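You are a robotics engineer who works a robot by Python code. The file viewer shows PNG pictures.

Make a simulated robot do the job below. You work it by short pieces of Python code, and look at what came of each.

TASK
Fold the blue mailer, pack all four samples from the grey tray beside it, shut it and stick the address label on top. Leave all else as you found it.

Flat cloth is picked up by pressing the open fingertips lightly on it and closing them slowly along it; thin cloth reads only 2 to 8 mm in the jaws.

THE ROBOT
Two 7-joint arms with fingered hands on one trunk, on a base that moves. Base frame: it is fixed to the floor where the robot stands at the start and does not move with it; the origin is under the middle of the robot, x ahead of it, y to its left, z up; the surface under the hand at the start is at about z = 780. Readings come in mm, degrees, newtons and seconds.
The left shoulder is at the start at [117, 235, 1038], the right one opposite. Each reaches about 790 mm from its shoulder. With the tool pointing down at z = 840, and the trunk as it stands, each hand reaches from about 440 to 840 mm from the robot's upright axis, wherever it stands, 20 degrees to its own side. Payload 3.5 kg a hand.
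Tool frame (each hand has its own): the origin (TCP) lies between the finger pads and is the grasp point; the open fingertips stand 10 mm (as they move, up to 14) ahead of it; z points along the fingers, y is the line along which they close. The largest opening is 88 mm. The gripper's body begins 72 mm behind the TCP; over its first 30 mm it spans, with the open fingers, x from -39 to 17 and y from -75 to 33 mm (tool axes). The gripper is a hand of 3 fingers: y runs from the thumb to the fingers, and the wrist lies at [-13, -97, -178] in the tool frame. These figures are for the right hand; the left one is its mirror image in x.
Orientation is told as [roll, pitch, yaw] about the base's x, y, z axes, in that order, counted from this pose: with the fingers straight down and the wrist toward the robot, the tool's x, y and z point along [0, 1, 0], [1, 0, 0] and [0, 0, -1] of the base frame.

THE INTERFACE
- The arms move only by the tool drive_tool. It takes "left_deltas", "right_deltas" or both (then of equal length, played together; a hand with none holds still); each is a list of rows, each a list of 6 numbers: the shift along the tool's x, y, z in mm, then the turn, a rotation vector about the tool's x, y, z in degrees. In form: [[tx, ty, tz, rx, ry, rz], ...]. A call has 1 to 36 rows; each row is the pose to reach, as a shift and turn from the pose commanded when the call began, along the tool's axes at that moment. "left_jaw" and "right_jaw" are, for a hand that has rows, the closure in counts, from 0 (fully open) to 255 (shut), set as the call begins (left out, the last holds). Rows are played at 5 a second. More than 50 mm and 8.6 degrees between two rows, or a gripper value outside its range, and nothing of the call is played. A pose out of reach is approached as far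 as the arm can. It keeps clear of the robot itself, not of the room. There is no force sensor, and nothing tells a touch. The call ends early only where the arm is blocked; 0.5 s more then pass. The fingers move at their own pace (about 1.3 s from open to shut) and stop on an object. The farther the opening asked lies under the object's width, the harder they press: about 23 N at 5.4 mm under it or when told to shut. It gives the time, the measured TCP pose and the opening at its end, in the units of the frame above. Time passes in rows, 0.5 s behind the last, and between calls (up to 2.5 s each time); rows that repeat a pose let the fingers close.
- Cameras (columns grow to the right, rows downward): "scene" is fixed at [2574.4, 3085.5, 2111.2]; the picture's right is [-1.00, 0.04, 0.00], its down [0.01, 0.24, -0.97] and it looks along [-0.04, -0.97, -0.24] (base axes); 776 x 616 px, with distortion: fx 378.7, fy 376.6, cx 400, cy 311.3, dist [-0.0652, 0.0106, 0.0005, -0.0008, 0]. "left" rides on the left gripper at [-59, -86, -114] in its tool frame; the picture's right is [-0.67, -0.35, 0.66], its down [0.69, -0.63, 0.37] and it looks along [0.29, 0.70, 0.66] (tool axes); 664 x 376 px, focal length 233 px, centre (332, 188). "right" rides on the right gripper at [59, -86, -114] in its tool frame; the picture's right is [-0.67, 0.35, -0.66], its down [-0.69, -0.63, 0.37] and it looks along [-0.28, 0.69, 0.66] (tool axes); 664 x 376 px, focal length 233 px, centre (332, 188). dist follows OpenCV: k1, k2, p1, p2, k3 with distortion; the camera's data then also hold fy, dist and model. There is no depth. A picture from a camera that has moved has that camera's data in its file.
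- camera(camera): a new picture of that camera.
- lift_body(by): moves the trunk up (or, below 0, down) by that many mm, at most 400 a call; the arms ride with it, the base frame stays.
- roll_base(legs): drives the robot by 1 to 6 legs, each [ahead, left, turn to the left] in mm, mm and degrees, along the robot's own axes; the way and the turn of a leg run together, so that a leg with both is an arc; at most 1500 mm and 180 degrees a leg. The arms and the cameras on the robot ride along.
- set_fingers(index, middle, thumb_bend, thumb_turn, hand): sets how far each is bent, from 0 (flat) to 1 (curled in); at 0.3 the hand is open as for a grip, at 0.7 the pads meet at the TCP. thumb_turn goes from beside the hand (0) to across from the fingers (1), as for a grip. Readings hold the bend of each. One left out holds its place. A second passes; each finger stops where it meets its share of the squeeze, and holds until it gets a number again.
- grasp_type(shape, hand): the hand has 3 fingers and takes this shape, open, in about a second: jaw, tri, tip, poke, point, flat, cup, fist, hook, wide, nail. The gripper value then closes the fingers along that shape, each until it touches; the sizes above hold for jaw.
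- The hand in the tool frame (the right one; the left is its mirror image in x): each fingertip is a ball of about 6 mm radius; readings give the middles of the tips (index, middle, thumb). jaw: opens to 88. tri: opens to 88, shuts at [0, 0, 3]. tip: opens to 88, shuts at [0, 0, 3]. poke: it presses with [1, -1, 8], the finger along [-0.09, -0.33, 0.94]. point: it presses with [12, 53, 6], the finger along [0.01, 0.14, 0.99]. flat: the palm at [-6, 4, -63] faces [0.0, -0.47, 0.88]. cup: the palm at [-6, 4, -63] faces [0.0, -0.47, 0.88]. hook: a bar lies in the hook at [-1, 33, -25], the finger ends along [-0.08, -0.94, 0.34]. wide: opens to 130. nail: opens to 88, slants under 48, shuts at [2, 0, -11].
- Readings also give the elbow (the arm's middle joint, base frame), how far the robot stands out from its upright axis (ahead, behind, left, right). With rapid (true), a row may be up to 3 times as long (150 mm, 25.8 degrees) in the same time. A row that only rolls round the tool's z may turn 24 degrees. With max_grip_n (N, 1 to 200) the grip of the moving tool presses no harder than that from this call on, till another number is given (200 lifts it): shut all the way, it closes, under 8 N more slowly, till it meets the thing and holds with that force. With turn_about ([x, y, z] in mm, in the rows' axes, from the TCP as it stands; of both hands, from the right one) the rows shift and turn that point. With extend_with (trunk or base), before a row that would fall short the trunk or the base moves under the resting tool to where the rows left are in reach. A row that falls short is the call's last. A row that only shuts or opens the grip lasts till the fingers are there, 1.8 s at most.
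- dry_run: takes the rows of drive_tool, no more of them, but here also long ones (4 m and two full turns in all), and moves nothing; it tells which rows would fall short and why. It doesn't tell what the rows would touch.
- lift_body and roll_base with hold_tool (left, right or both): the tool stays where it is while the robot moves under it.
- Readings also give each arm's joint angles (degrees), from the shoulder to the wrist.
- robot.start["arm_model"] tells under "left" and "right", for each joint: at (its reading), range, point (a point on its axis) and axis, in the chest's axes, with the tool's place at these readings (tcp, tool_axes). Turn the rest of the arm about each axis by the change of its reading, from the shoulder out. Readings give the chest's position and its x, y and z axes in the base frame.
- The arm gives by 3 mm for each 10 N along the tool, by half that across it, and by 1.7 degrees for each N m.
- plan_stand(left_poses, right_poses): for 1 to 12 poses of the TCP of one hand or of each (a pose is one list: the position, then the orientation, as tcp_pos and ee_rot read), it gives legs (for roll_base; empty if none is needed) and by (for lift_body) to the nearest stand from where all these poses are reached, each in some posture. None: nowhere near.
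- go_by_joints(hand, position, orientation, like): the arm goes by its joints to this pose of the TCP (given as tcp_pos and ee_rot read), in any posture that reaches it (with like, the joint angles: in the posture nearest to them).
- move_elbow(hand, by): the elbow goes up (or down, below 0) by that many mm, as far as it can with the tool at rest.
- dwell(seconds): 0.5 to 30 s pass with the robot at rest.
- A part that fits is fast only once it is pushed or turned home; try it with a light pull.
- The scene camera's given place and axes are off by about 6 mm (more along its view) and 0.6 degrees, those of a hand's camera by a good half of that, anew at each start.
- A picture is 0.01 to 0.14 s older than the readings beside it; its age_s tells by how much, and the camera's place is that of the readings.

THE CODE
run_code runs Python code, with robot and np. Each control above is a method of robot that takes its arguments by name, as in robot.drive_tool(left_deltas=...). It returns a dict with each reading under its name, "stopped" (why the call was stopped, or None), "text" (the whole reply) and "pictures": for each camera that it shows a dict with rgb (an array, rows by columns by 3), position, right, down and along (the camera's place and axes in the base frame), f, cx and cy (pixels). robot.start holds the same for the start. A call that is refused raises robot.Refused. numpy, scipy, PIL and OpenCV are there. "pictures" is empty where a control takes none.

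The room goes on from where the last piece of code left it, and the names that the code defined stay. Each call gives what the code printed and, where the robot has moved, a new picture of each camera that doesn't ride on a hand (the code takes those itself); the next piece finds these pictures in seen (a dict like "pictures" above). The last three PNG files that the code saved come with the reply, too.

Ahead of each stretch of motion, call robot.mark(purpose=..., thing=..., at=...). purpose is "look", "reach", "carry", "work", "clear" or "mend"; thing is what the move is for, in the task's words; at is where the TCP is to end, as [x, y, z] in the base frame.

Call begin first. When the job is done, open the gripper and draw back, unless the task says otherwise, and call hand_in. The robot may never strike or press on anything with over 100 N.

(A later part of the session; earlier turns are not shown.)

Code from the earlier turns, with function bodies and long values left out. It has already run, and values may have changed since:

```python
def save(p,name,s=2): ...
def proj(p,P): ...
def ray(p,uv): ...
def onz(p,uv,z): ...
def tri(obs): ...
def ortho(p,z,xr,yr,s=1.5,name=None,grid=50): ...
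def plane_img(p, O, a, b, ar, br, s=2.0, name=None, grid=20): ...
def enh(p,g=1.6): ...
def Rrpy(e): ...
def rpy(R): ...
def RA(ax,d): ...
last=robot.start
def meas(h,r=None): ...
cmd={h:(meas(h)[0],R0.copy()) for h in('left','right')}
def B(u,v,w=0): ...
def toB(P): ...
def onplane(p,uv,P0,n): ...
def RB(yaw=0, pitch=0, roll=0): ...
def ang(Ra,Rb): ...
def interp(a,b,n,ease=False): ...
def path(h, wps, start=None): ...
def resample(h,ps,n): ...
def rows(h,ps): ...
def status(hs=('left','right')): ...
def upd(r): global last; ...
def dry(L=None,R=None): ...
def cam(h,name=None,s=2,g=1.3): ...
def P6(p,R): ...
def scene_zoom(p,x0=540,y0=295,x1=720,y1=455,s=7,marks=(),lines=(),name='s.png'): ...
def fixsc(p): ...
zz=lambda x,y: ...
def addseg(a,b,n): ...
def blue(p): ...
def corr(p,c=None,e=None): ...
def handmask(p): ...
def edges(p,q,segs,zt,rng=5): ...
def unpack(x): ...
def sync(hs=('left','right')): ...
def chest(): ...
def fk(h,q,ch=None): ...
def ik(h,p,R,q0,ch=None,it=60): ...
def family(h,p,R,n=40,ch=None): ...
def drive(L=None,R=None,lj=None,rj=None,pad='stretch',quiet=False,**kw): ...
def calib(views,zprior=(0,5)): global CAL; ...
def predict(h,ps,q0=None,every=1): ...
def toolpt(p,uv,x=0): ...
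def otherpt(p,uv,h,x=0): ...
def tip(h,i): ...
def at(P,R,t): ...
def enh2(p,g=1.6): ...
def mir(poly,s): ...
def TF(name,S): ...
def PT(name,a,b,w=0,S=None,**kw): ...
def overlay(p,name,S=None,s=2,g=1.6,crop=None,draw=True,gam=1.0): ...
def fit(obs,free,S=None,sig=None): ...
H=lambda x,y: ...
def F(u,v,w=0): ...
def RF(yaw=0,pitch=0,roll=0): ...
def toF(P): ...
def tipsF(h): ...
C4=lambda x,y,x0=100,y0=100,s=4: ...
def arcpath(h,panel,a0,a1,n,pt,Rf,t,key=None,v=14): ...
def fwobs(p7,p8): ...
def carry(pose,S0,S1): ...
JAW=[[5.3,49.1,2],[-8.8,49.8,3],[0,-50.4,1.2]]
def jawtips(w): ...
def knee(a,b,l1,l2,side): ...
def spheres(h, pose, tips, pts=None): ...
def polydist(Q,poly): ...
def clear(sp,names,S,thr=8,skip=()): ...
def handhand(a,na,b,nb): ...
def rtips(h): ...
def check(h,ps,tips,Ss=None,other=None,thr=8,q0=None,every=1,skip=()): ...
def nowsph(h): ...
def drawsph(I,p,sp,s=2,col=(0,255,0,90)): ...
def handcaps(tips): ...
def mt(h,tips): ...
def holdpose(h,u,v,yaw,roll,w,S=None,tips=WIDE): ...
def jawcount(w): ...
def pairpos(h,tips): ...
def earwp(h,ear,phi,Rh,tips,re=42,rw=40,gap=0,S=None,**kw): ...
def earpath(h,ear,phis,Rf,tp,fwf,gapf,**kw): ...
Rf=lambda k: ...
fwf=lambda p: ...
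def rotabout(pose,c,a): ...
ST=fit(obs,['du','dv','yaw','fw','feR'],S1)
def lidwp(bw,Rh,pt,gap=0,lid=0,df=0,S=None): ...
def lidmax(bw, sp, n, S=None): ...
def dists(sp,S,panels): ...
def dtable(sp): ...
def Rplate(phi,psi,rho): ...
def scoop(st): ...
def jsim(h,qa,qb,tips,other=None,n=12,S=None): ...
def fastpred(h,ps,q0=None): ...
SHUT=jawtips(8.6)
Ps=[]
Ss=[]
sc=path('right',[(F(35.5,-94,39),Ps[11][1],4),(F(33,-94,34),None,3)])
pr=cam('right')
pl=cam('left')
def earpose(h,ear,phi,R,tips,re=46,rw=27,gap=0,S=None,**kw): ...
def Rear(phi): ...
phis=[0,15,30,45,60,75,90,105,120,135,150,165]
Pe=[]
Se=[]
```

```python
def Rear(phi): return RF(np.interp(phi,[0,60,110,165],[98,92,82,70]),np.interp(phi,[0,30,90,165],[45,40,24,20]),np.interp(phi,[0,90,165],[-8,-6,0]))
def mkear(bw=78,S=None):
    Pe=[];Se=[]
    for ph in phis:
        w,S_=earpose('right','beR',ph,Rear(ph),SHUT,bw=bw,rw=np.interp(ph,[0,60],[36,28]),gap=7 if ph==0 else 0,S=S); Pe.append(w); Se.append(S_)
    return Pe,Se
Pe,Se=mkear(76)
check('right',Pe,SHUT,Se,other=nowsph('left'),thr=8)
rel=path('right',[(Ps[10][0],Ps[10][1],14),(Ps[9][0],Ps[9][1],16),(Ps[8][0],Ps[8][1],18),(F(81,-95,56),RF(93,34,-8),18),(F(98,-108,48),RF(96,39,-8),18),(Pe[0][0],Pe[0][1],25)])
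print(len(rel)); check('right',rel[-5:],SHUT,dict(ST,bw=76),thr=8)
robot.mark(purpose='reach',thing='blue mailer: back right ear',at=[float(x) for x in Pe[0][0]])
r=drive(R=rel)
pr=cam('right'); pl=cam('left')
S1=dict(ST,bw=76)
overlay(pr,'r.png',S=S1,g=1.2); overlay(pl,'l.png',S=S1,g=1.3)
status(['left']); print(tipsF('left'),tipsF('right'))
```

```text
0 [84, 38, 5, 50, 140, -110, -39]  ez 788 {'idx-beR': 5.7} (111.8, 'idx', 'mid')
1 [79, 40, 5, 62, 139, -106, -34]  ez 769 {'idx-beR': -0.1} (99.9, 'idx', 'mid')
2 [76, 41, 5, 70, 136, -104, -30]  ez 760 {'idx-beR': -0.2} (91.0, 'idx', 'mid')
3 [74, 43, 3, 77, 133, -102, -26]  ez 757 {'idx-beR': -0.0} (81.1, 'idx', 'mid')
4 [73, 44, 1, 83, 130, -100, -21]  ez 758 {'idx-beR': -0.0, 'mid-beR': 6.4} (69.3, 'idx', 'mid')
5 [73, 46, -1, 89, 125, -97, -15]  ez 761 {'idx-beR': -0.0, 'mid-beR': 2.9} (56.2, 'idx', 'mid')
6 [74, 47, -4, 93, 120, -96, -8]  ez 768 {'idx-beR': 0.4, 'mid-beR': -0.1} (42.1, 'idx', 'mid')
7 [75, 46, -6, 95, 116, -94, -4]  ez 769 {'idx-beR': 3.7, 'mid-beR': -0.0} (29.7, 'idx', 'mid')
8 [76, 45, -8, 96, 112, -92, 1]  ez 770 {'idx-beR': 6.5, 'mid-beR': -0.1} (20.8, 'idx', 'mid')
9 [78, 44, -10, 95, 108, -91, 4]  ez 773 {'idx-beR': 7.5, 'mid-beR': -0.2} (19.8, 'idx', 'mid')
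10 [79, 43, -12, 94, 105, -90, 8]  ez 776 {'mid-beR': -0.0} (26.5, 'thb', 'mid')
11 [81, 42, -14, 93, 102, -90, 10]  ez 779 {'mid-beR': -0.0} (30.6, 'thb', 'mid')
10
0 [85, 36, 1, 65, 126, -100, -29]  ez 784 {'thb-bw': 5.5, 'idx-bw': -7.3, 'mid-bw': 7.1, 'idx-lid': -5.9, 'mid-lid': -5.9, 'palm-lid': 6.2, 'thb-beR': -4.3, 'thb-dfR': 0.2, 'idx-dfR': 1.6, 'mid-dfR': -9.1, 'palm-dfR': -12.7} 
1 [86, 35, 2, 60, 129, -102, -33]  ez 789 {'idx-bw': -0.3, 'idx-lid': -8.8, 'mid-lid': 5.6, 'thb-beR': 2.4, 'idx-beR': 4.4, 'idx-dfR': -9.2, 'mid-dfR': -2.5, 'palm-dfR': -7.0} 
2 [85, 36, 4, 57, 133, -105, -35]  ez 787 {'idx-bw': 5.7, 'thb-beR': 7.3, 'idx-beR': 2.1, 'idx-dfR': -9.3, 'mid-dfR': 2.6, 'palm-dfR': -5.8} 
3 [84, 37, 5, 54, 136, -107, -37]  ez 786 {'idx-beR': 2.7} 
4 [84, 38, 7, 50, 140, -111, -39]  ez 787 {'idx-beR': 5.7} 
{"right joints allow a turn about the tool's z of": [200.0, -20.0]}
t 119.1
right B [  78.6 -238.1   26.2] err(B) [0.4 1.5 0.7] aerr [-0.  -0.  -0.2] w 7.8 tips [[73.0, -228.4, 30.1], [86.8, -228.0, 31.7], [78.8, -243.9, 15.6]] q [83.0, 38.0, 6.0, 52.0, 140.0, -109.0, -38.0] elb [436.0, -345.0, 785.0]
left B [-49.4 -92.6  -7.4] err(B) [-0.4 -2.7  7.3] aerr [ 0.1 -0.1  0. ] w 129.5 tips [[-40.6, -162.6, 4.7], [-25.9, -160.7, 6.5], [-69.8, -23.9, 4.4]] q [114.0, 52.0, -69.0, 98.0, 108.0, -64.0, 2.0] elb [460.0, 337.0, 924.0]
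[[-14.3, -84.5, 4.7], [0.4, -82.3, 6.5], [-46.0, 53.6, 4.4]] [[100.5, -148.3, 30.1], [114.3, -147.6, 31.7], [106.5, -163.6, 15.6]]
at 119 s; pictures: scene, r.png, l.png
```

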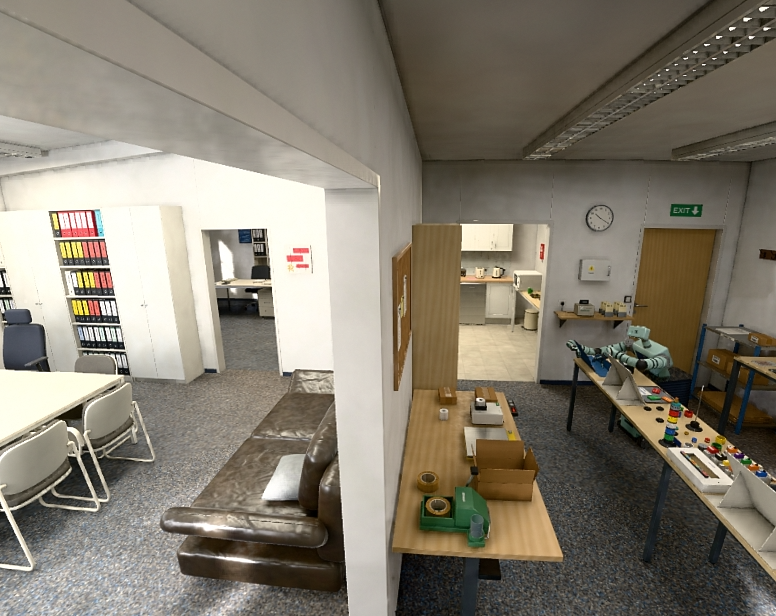

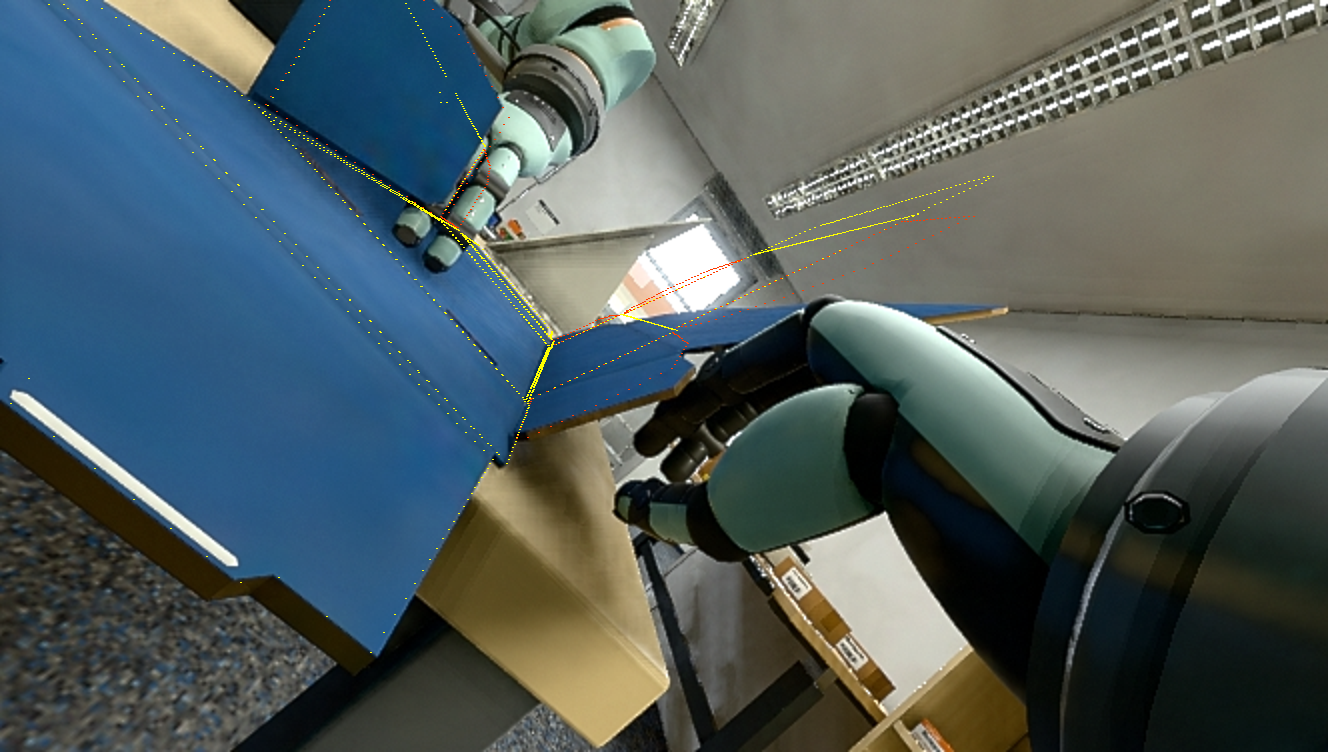

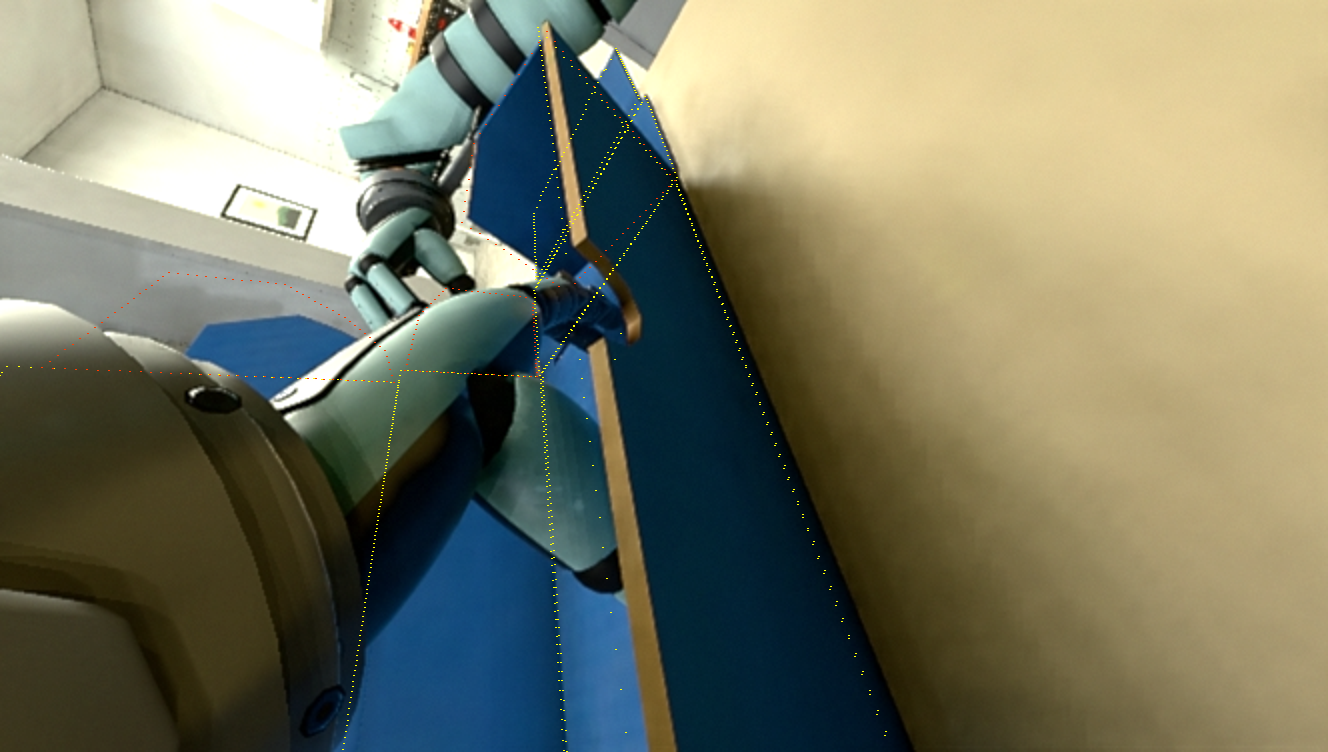

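```python
overlay(pr,'z.png',S=dict(ST,bw=62),g=1.6,crop=(240,120,520,260),s=5)
overlay(pl,'z2.png',S=dict(ST,bw=62),g=1.6,crop=(60,90,300,230),s=5)
```

```text
at 119 s; pictures: z.png, z2.png
```

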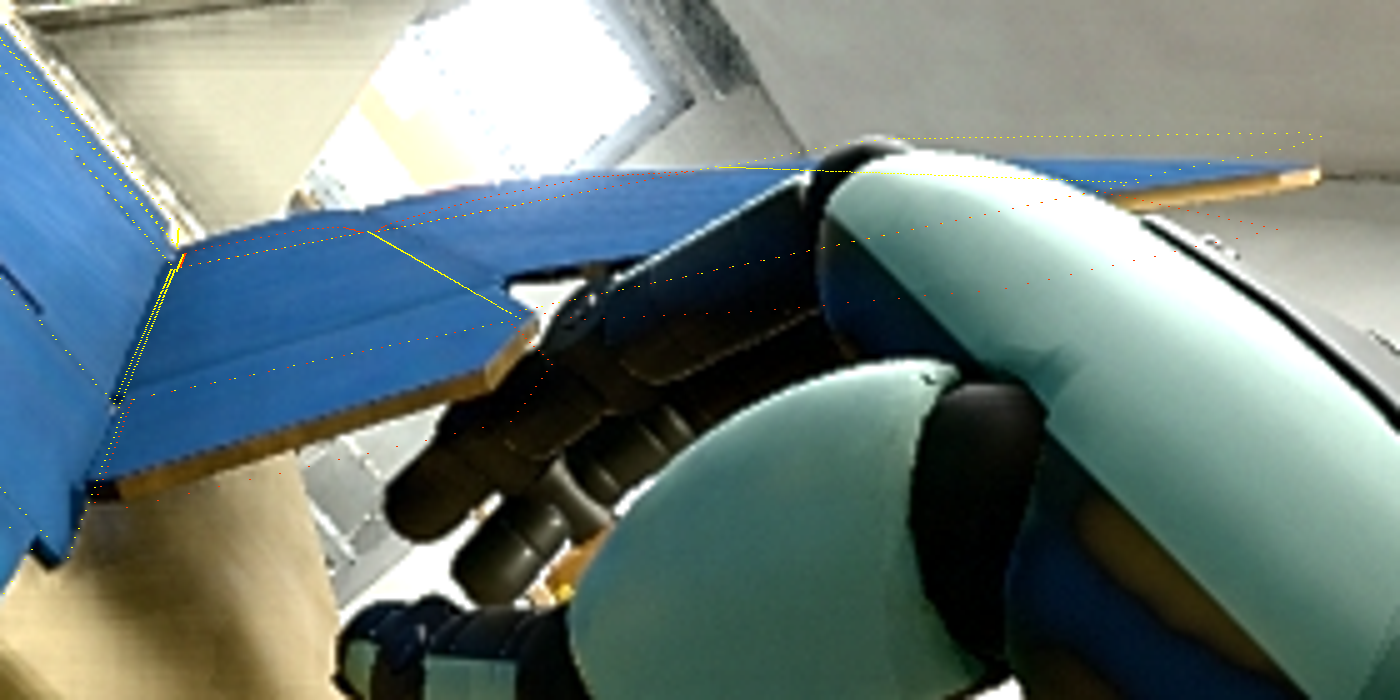

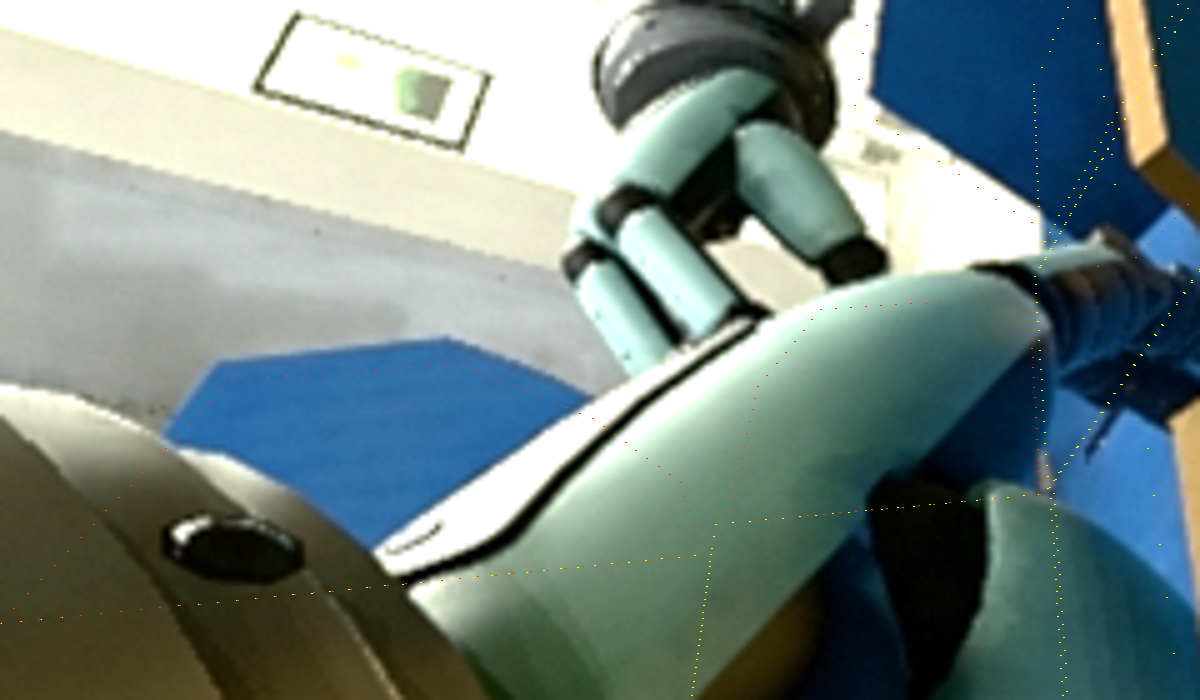

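```python
Zr=lambda x,y,c=(240,120),s=5:(x/s+c[0]-.5,y/s+c[1]-.5)
obs=[(pr,Zr(505,283),'bw',(135,-105)),(pr,Zr(362,212),'bw',(135,105)),(pr,Zr(487,370),'beR',(118,-171)),(pr,Zr(120,485),'beR',(73,-171)),(pr,Zr(522,312),'beR',(130,-147)),
 (pr,Zr(1318,168),'tuck',(315,-93)),(pl,Zr(218,362,(60,90)),'dfR',(236,-160)),(pl,Zr(447,338,(60,90)),'dfR',(192,-160)),
 (pr,H(383,652),'iwR',(60,-253)),(pr,H(240,578),'iwR',(46,-256)),(pr,Zr(110,405),'floor',(66,-110))]
S1=fit(obs,['du','dv','yaw','bw','lid','beR'],dict(ST,bw=65))
overlay(pr,'r.png',S=S1,g=1.2)
```

```text
{'du': np.float64(-24.5), 'dv': np.float64(-77.9), 'yaw': np.float64(-1.1), 'bw': np.float64(68.5), 'lid': np.float64(-10.0), 'beR': np.float64(1.4)} res [-0.2 -1.9  0.4 -0.1  1.7 -1.4 -0.   0.7  3.3 -0.6 -0.9 -2.7  2.2  2.7
  1.6  2.9 -4.8 -0.9  2.4  1.5  2.   0.4]
at 119 s; pictures: r.png
```

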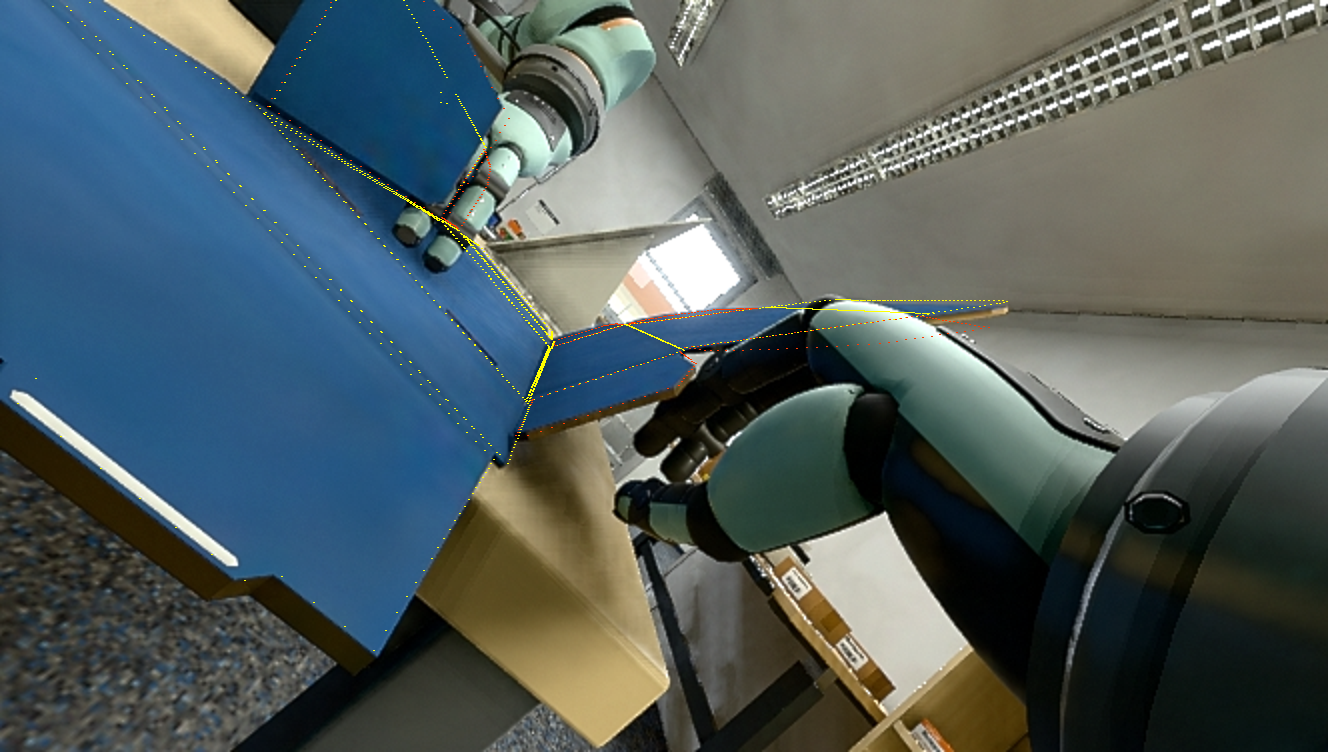

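```python
ST.update(bw=68.5,lid=-10.,du=-24.6,dv=-78.1,yaw=-1.1)
def mkear():
    Pe=[];Se=[]
    for ph in phis:
        w,S_=earpose('right','beR',ph,Rear(ph),SHUT,bw=np.interp(ph,[0,30,60,100,165],[68,74,74,70,68]),rw=np.interp(ph,[0,60],[36,26])); Pe.append(w); Se.append(S_)
    return Pe,Se
Pe,Se=mkear()
print([toF(p[0]).round().tolist() for p in Pe])
check('right',Pe,SHUT,Se,other=nowsph('left'),thr=6)
robot.mark(purpose='work',thing='blue mailer: fold the back right ear in',at=[float(x) for x in Pe[-1][0]])
r=drive(R=path('right',[(p,R,16) for p,R in Pe[1:8]]))
pr=cam('right'); pl=cam('left')
overlay(pr,'r.png',S=Se[7],g=1.3); overlay(pl,'l.png',S=Se[7],g=1.3)
print(tipsF('left'),tipsF('right'))
```

```text
[[108.0, -159.0, 20.0], [92.0, -165.0, 25.0], [74.0, -166.0, 29.0], [59.0, -164.0, 31.0], [46.0, -158.0, 32.0], [36.0, -148.0, 36.0], [29.0, -134.0, 40.0], [27.0, -119.0, 42.0], [28.0, -104.0, 42.0], [32.0, -91.0, 40.0], [39.0, -81.0, 38.0], [48.0, -72.0, 35.0]]
0 [84, 38, 6, 48, 140, -110, -41]  ez 789 {'idx-beR': -0.0, 'thb-TABLE': 4.0} (110.8, 'idx', 'mid')
1 [80, 39, 5, 60, 138, -107, -35]  ez 772 {'idx-beR': -0.1} (101.9, 'idx', 'mid')
2 [76, 41, 5, 69, 136, -104, -31]  ez 761 {'idx-beR': -0.0} (90.8, 'idx', 'mid')
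3 [74, 43, 3, 76, 133, -102, -26]  ez 757 {'idx-beR': -0.1} (80.3, 'idx', 'mid')
4 [73, 44, 1, 82, 130, -100, -21]  ez 758 {'idx-beR': -0.0} (68.3, 'idx', 'mid')
5 [73, 45, -1, 88, 125, -97, -15]  ez 762 {'idx-beR': -0.2, 'mid-beR': 3.3} (56.3, 'idx', 'mid')
6 [75, 46, -4, 92, 120, -96, -8]  ez 770 {'idx-beR': 0.2, 'mid-beR': -0.1} (43.1, 'idx', 'mid')
7 [76, 46, -6, 94, 116, -94, -4]  ez 772 {'idx-beR': 3.6, 'mid-beR': -0.2} (31.1, 'idx', 'mid')
8 [77, 45, -8, 94, 112, -93, 0]  ez 774 {'idx-beR': 5.4, 'mid-beR': -0.0} (23.5, 'idx', 'mid')
9 [79, 44, -10, 94, 108, -91, 4]  ez 776 {'mid-beR': -0.2} (24.0, 'idx', 'mid')
10 [80, 43, -12, 93, 105, -90, 7]  ez 778 {'mid-beR': -0.2} (29.9, 'thb', 'mid')
11 [82, 42, -14, 91, 102, -89, 10]  ez 781 {'mid-beR': -0.1} (33.4, 'thb', 'mid')
{"right joints allow a turn about the tool's z of": [120.0, -70.0]}
t 121.8
right B [   0.2 -196.1   42. ] err(B) [0.3 1.5 0.3] aerr [-0.   0.2 -0. ] w 7.5 tips [[-2.9, -184.7, 42.1], [12.4, -187.5, 42.6], [-2.1, -205.3, 34.6]] q [76.0, 47.0, -7.0, 95.0, 116.0, -94.0, -3.0] elb [410.0, -386.0, 771.0]
[[-14.3, -84.9, 4.7], [-0.1, -81.7, 6.2], [-46.2, 53.2, 4.4]] [[23.7, -106.1, 42.1], [39.0, -108.6, 42.6], [24.9, -126.8, 34.6]]
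at 122 s; pictures: scene, r.png, l.png
```

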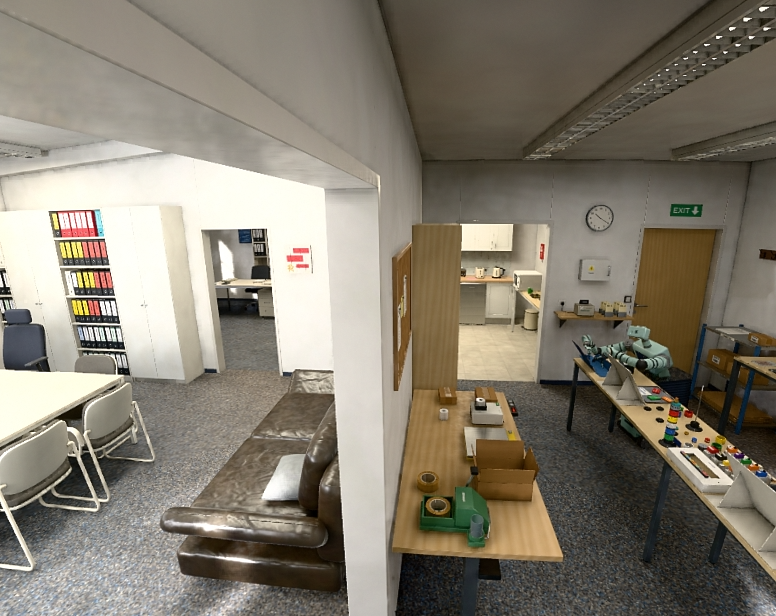

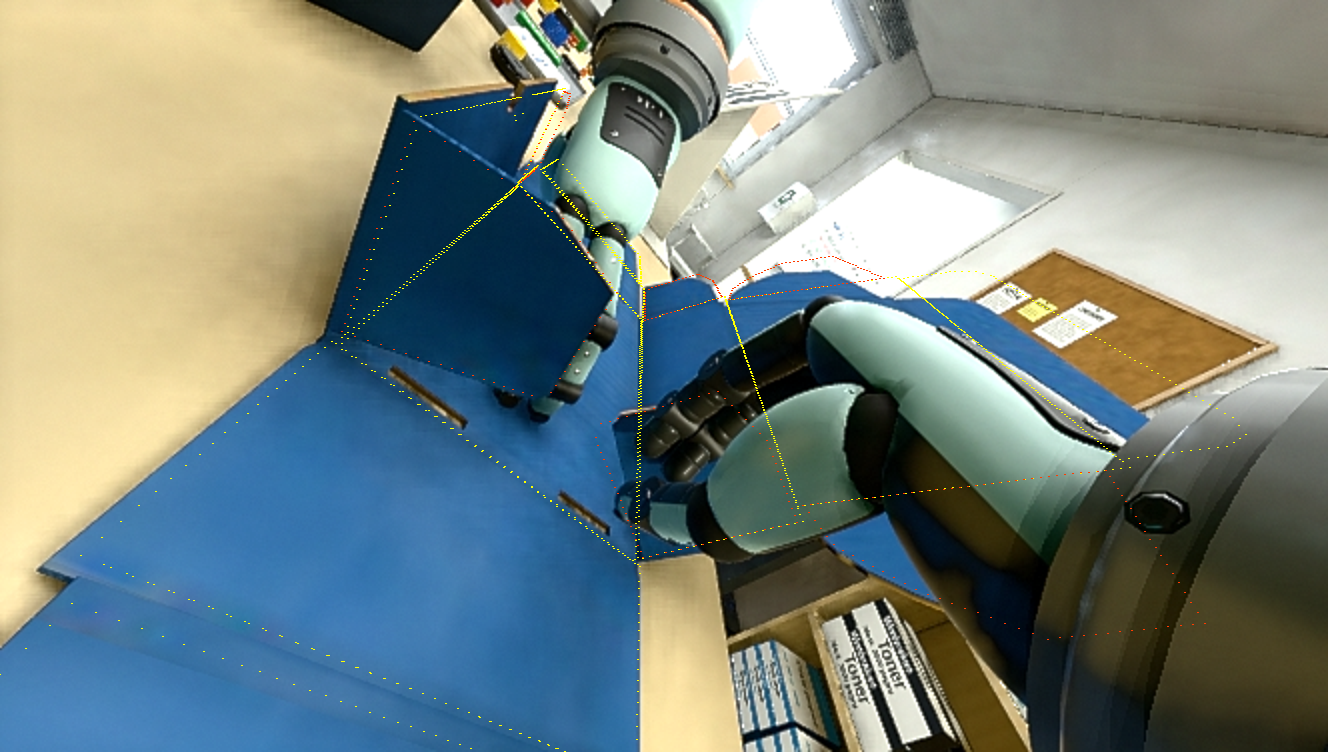

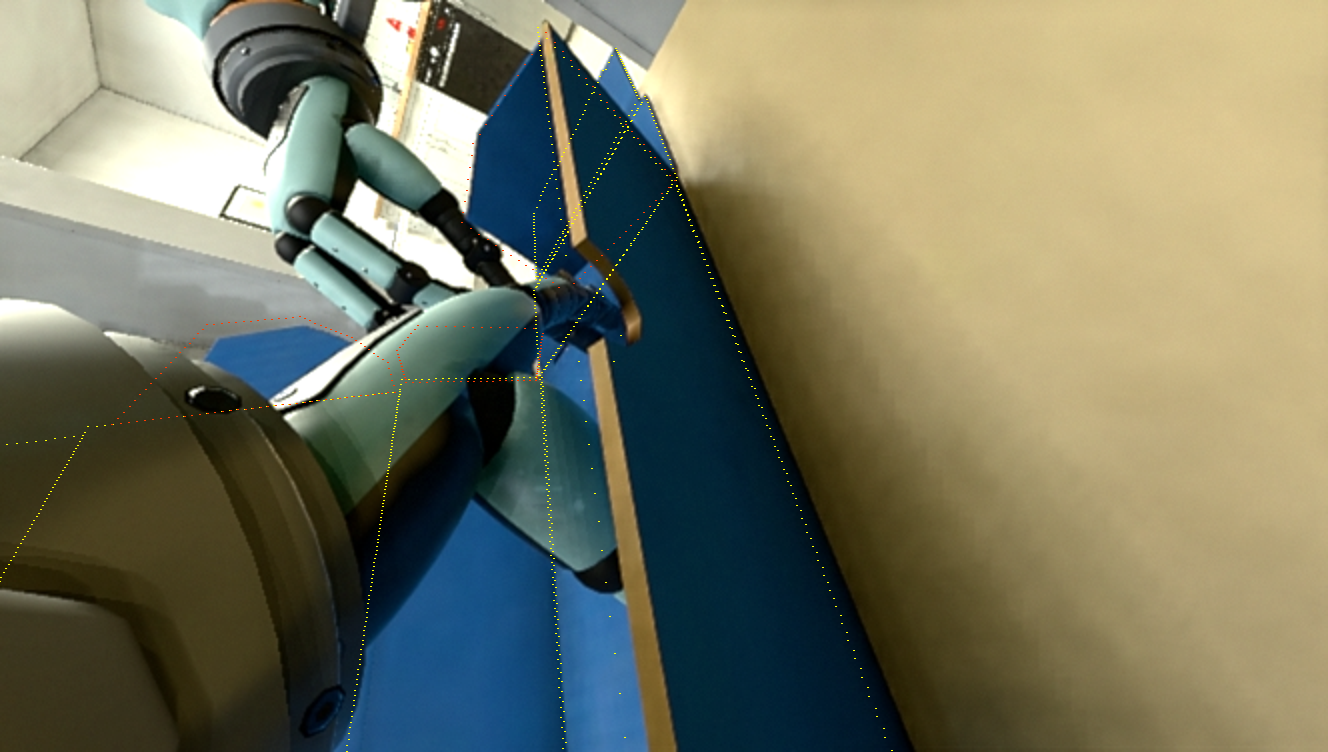

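```python
r=drive(R=path('right',[(p,R,14) for p,R in Pe[8:]]))
pr=cam('right'); pl=cam('left')
overlay(pr,'r.png',S=Se[-1],g=1.3); overlay(pl,'l.png',S=Se[-1],g=1.3)
overlay(pr,'z.png',S=Se[-1],g=2,crop=(250,130,430,330),s=5)
print(tipsF('left'),tipsF('right'))
```

```text
{"right joints allow a turn about the tool's z of": [110.0, -90.0]}
t 123.3
right B [  22.2 -151.7   35.4] err(B) [ 0.4 -0.6  0.4] aerr [ 0.1  0.  -0.2] w 8.6 tips [[21.4, -139.9, 35.3], [35.3, -144.3, 36.5], [17.5, -160.4, 28.6]] q [82.0, 43.0, -14.0, 92.0, 102.0, -89.0, 10.0] elb [429.0, -359.0, 784.0]
[[-14.3, -84.9, 4.7], [-0.1, -81.7, 6.2], [-46.2, 53.2, 4.4]] [[47.2, -60.9, 35.3], [61.2, -65.0, 36.5], [43.7, -81.5, 28.6]]
at 123 s; pictures: scene, r.png, l.png, z.png
```

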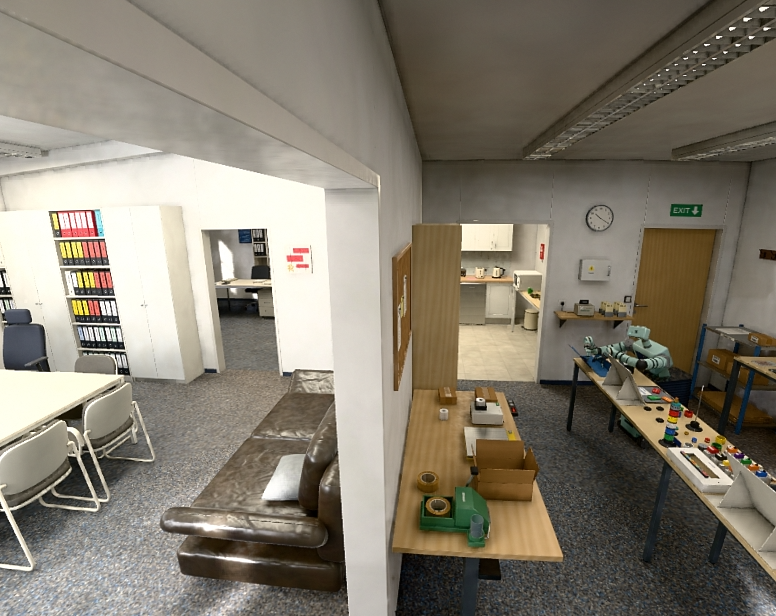

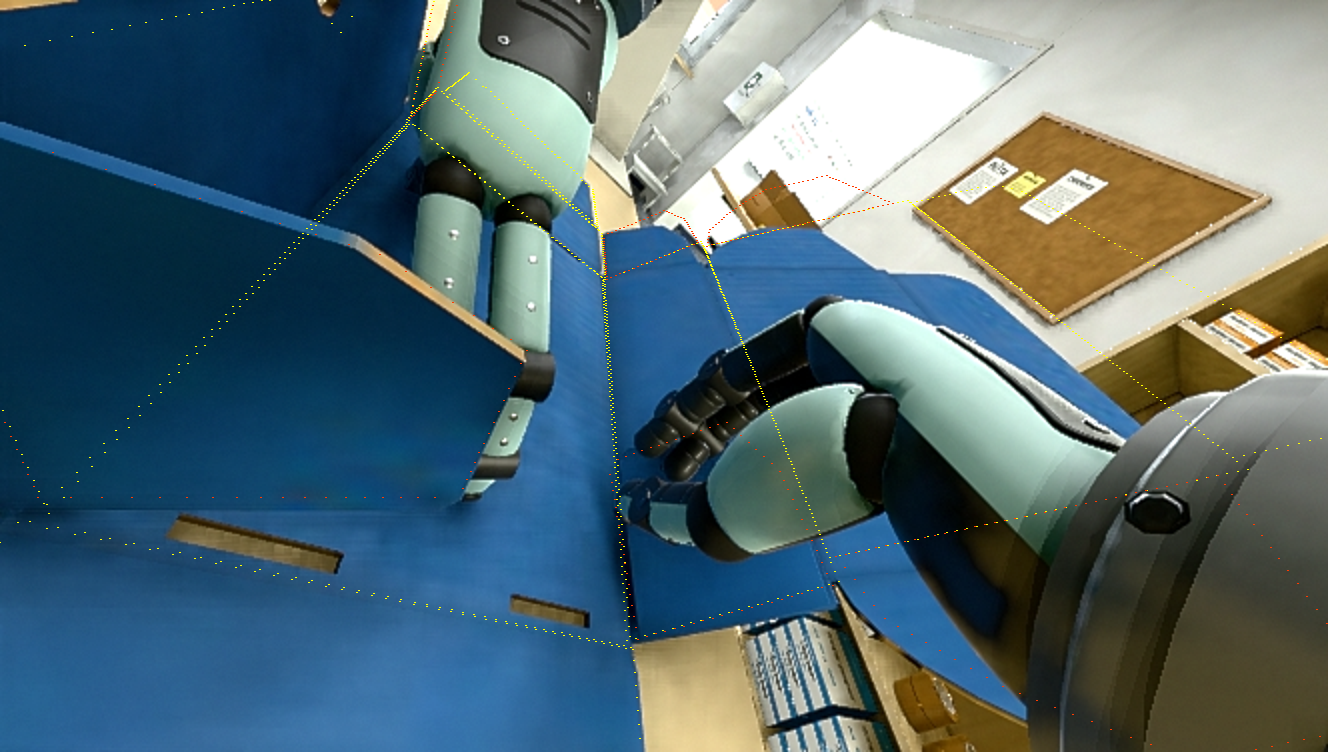

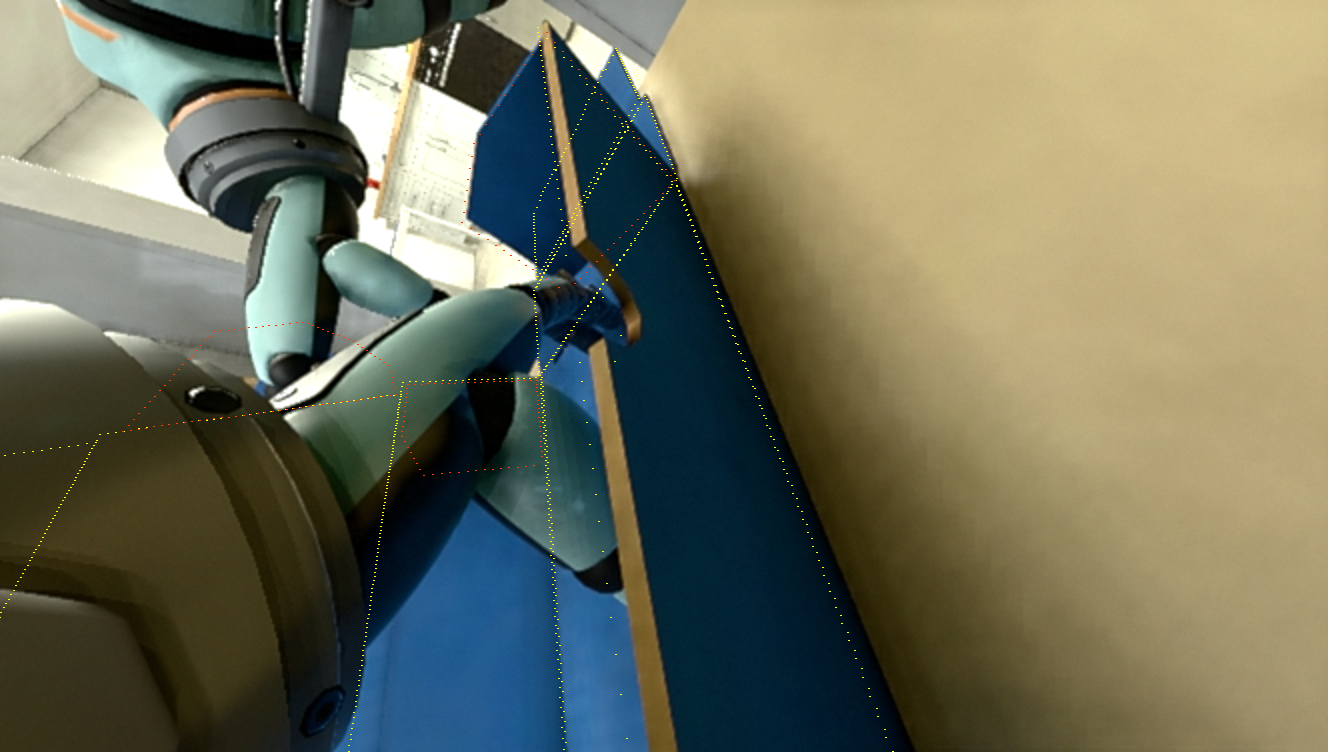

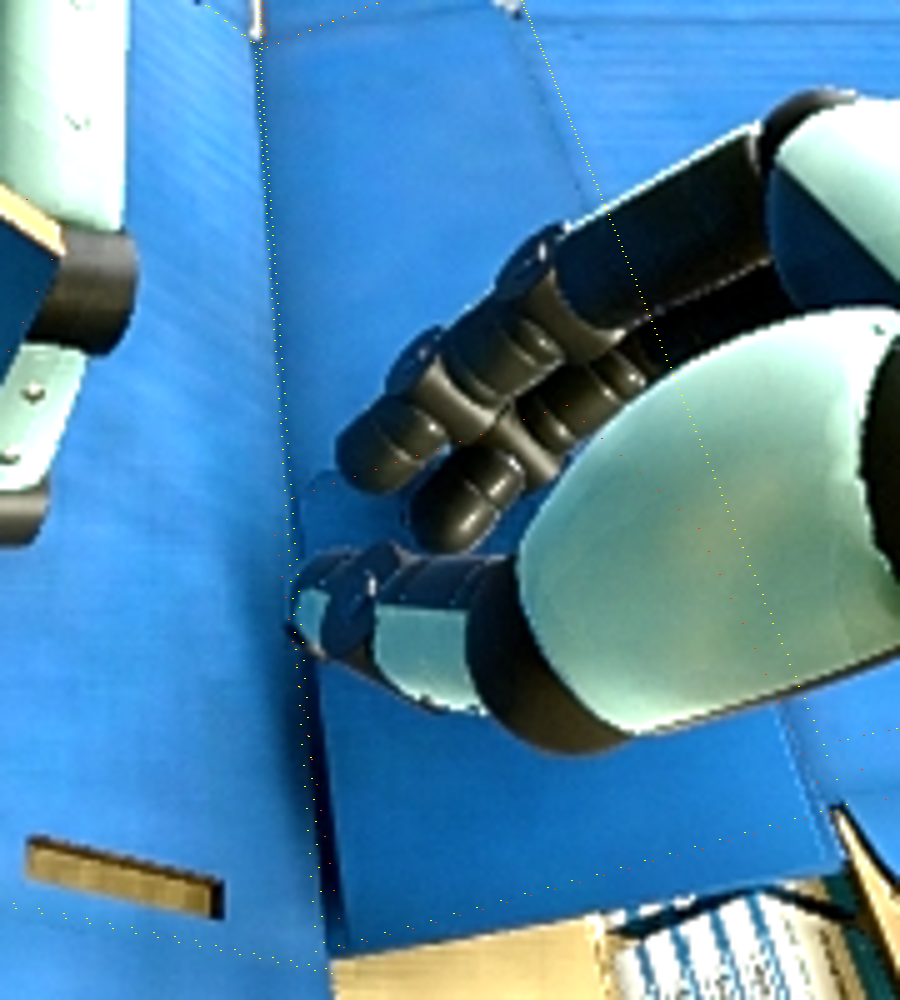

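```python
Z5=lambda x,y:Zr(x,y,(250,130))
obs=[(pr,Z5(838,862),'bw',(133,-110)),(pr,H(708,266),'bw',(135,105)),(pr,Z5(345,948),'bw',(69,-110)),(pr,Z5(300,492),'beR',(69,-166)),(pr,H(800,228),'dfL',(236,160)),(pr,H(886,271),'dfL',(255,101.5))]
S2=fit(obs,['bw','lid','beR'],dict(Se[-1],bw=60))
overlay(pr,'z.png',S=S2,g=2,crop=(250,100,480,340),s=4)
sp,n=nowsph('right')
for b in (150,153,156,159,162): print(b,dists(sp,dict(S2,beR=b),['beR'])['beR'].min().round(1))
```

```text
{'bw': np.float64(53.3), 'lid': np.float64(-9.5), 'beR': np.float64(149.6)} res [-1.4  1.1 -0.6  1.  -0.7  1.5 -3.1  3.2 10.1  1.6 -4.1 -0.6]
150 -6.7
153 -4.0
156 -1.3
159 1.3
162 4.0
at 123 s; pictures: z.png
```

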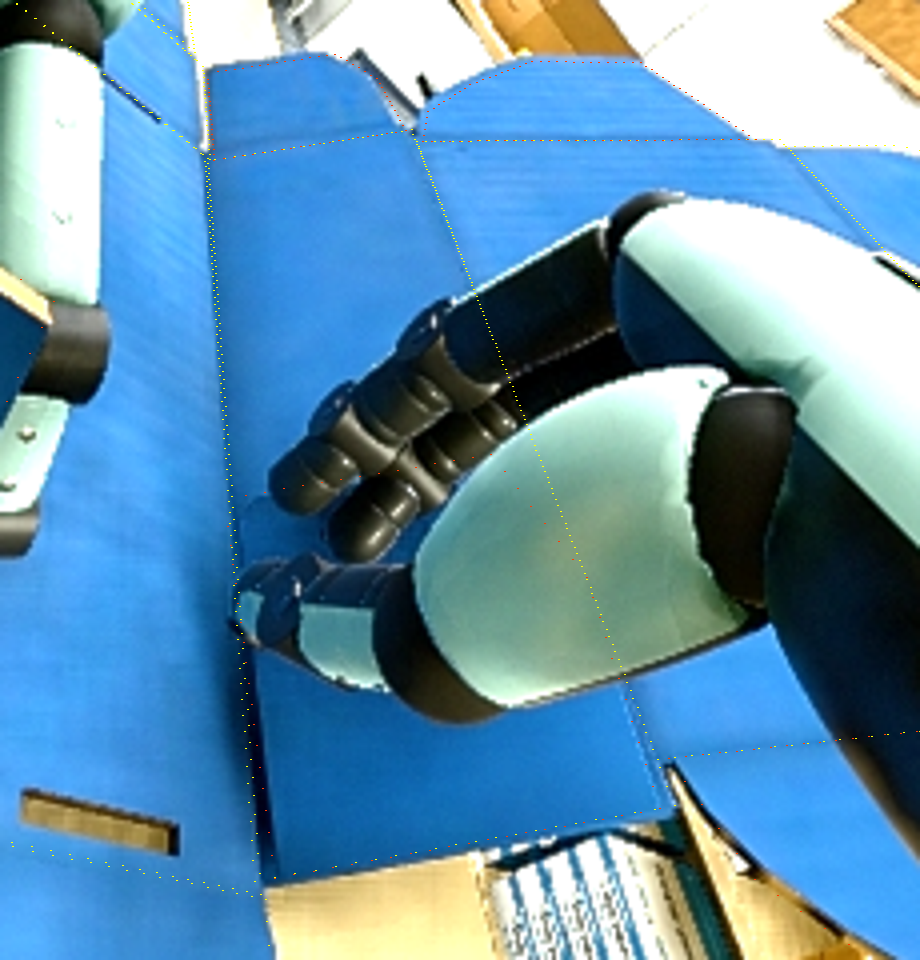

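```python
w,S3=earpose('right','beR',164,Rear(165),SHUT,bw=52,rw=26,re=45)
print(toF(w[0]),toF(cmd['right'][0]))
r=drive(R=path('right',[(w[0],w[1],4)]))
pr=cam('right')
overlay(pr,'z.png',S=dict(S3,lid=-9.5),g=2,crop=(250,100,480,340),s=4)
print(tipsF('right'))
```

```text
[ 58.9 -73.   37.2] [ 47.8 -72.   35. ]
{"right joints allow a turn about the tool's z of": [110.0, -90.0]}
t 124.3
right B [  32.1 -152.3   38.5] err(B) [-0.8 -0.1  1.3] aerr [ 0.1  0.  -0.2] w 7.6 tips [[31.3, -140.5, 38.4], [45.3, -146.4, 39.4], [27.4, -161.1, 31.7]] q [83.0, 42.0, -13.0, 90.0, 102.0, -90.0, 9.0] elb [431.0, -353.0, 784.0]
[[57.1, -61.3, 38.4], [71.2, -66.9, 39.4], [53.6, -82.0, 31.7]]
at 124 s; pictures: scene, z.png
```

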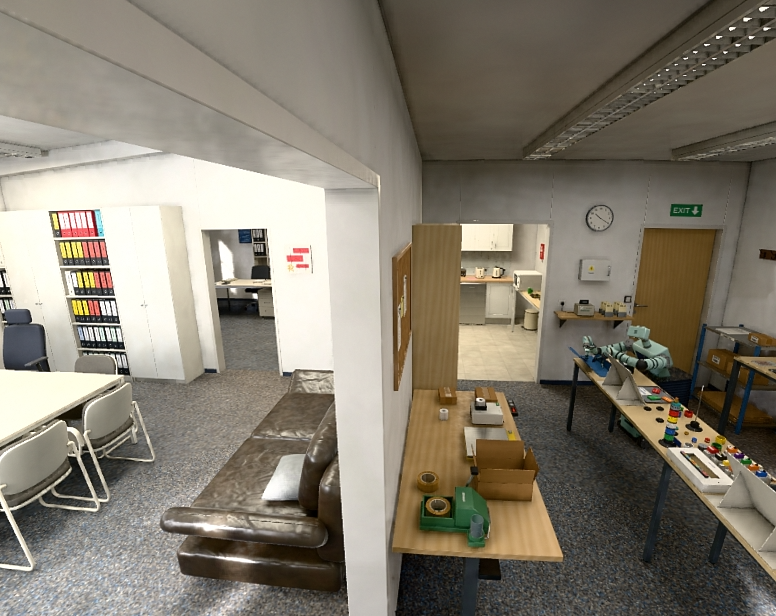

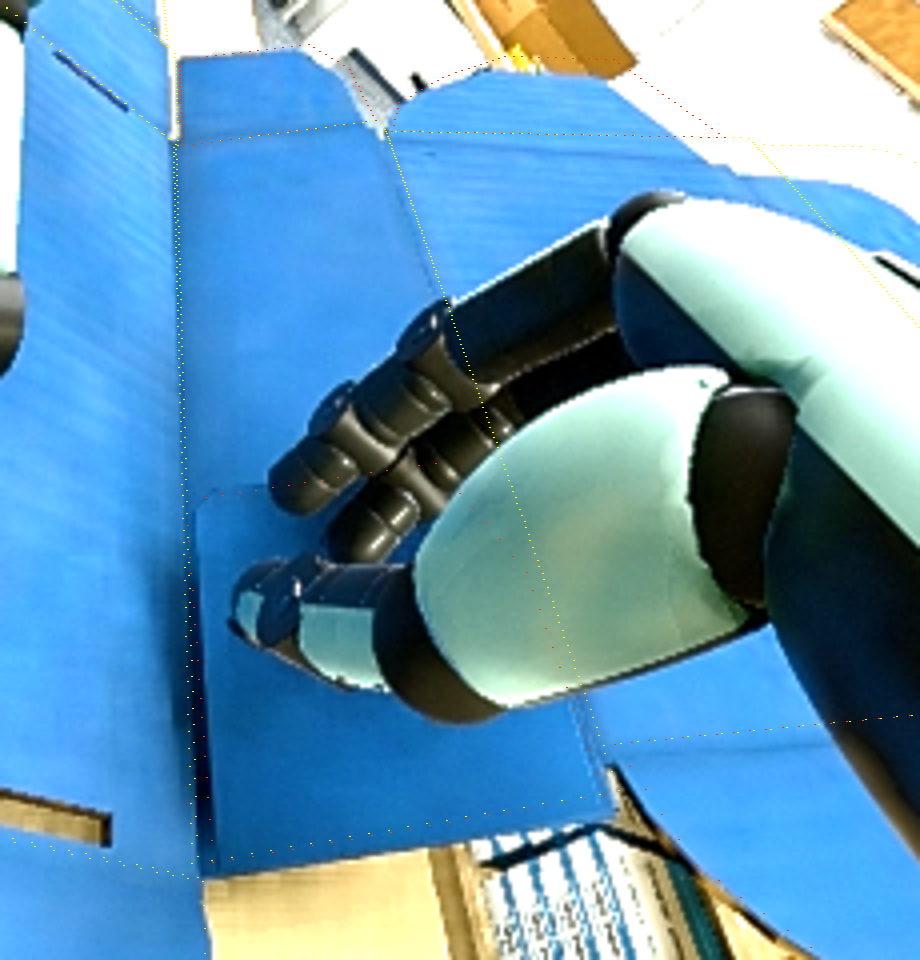

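```python
def earpose(h,ear,phi,R,tips,re=46,rw=27,gap=0,S=None,parts=('idx','mid','thb'),**kw):
    S=dict(S or ST,**kw); S[ear]=phi; su=-1 if ear[0]=='f' else 1; sv=1 if ear[-1]=='L' else -1
    Re,t=TF(ear,S); n=-Re[:,2]; c0=t+Re@np.array([su*(66+rw),sv*(109+re),-2]); tc=mt(h,tips)[:len(parts)].mean(0)
    for g in np.arange(30,0,-0.25):
        p=at(c0+n*g,R,tc); sp,nm=spheres(h,(p,R),tips)
        if dists(sp,S,[ear])[ear][np.isin(nm,parts)].min()<=0: break
    return (p+n*gap,R),S
ST.update(beR=90.,bw=64.)
hr0=holdpose('right',-3,-8,84,0,6,tips=JAW); hr1=holdpose('right',-3,-8,84,0,-8,tips=JAW)
q,e,pts=ik('right',hr1[0],hr1[1],np.array(last['right_joint angles'],float)); othR=spheres('right',hr1,JAW,pts)
print(q.round(),[toF(hr1[0]+hr1[1]@t).tolist() for t in mt('right',JAW)],clear(*othR,ST,thr=15))
T45=jawtips(42)
def RbL(phi): return RF(np.interp(phi,[0,60,165],[-22,-25,-38]),np.interp(phi,[0,60,165],[-4,2,10]),np.interp(phi,[0,60,165],[-18,-14,-8]))
def mkbL(S=None):
    Pe=[];Se=[]
    for ph in phis:
        w,S_=earpose('left','beL',ph,RbL(ph),T45,bw=np.interp(ph,[0,30,60,100,135,165],[64,72,72,66,56,50]),re=45,rw=np.interp(ph,[0,60],[36,26]),parts=('idx','mid'),S=S); Pe.append(w); Se.append(S_)
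    return Pe,Se
PL,SL=mkbL(); print([toF(p[0]).round().tolist() for p in PL])
check('left',PL,T45,SL,other=othR,thr=10)
```

```text
[  94.   36.  -30.   84.  110. -104.   14.] [[-3.1, 41.4, -1.1], [11.0, 40.7, -2.1], [-8.3, -58.1, -2.0]] {'thb-floor': -6.5, 'idx-floor': -7.4, 'mid-floor': -6.4, 'thb-TABLE': -6.5, 'idx-TABLE': -5.6, 'mid-TABLE': -6.5}
[[67.0, 163.0, 32.0], [54.0, 165.0, 34.0], [40.0, 164.0, 36.0], [29.0, 161.0, 36.0], [20.0, 155.0, 36.0], [14.0, 148.0, 39.0], [10.0, 137.0, 41.0], [11.0, 124.0, 43.0], [17.0, 109.0, 44.0], [26.0, 97.0, 41.0], [35.0, 89.0, 37.0], [44.0, 84.0, 31.0]]
0 [116, 58, -72, 63, 132, -75, 25]  ez 945 {'idx-beL': -0.1, 'mid-beL': 6.6} (118.7, 'idx', 'mid')
1 [116, 62, -72, 70, 130, -73, 26]  ez 947 {'idx-beL': -0.0, 'mid-beL': 9.5} (113.2, 'idx', 'mid')
2 [115, 66, -71, 76, 128, -70, 27]  ez 948 {'idx-beL': -0.2} (106.1, 'idx', 'mid')
3 [114, 68, -71, 82, 125, -67, 28]  ez 949 {'idx-beL': -0.2} (98.3, 'idx', 'mid')
4 [114, 70, -71, 86, 122, -65, 29]  ez 950 {'idx-beL': -0.0} (89.5, 'idx', 'mid')
5 [114, 71, -71, 89, 122, -64, 28]  ez 951 {'idx-beL': -0.0} (80.7, 'idx', 'mid')
6 [114, 71, -70, 90, 120, -63, 28]  ez 951 {'idx-beL': -0.2} (69.2, 'idx', 'mid')
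7 [114, 69, -70, 91, 119, -62, 28]  ez 951 {'idx-beL': -0.1, 'mid-beL': 9.9} (56.5, 'idx', 'mid')
8 [114, 67, -70, 90, 118, -61, 26]  ez 949 {'idx-beL': -0.1, 'mid-beL': 5.5} (44.2, 'idx', 'mid')
9 [114, 65, -69, 88, 117, -60, 24]  ez 944 {'idx-beL': -0.1, 'mid-beL': 1.6} (37.9, 'idx', 'mid')
10 [113, 62, -69, 86, 117, -59, 21]  ez 939 {'idx-beL': 2.0, 'mid-beL': -0.0} (37.2, 'idx', 'mid')
11 [112, 60, -68, 84, 116, -58, 17]  ez 932 {'mid-bw': 9.8, 'idx-beL': 5.5, 'mid-beL': -0.0} (40.5, 'idx', 'mid')
at 124 s; pictures: none, as the robot has not moved
```

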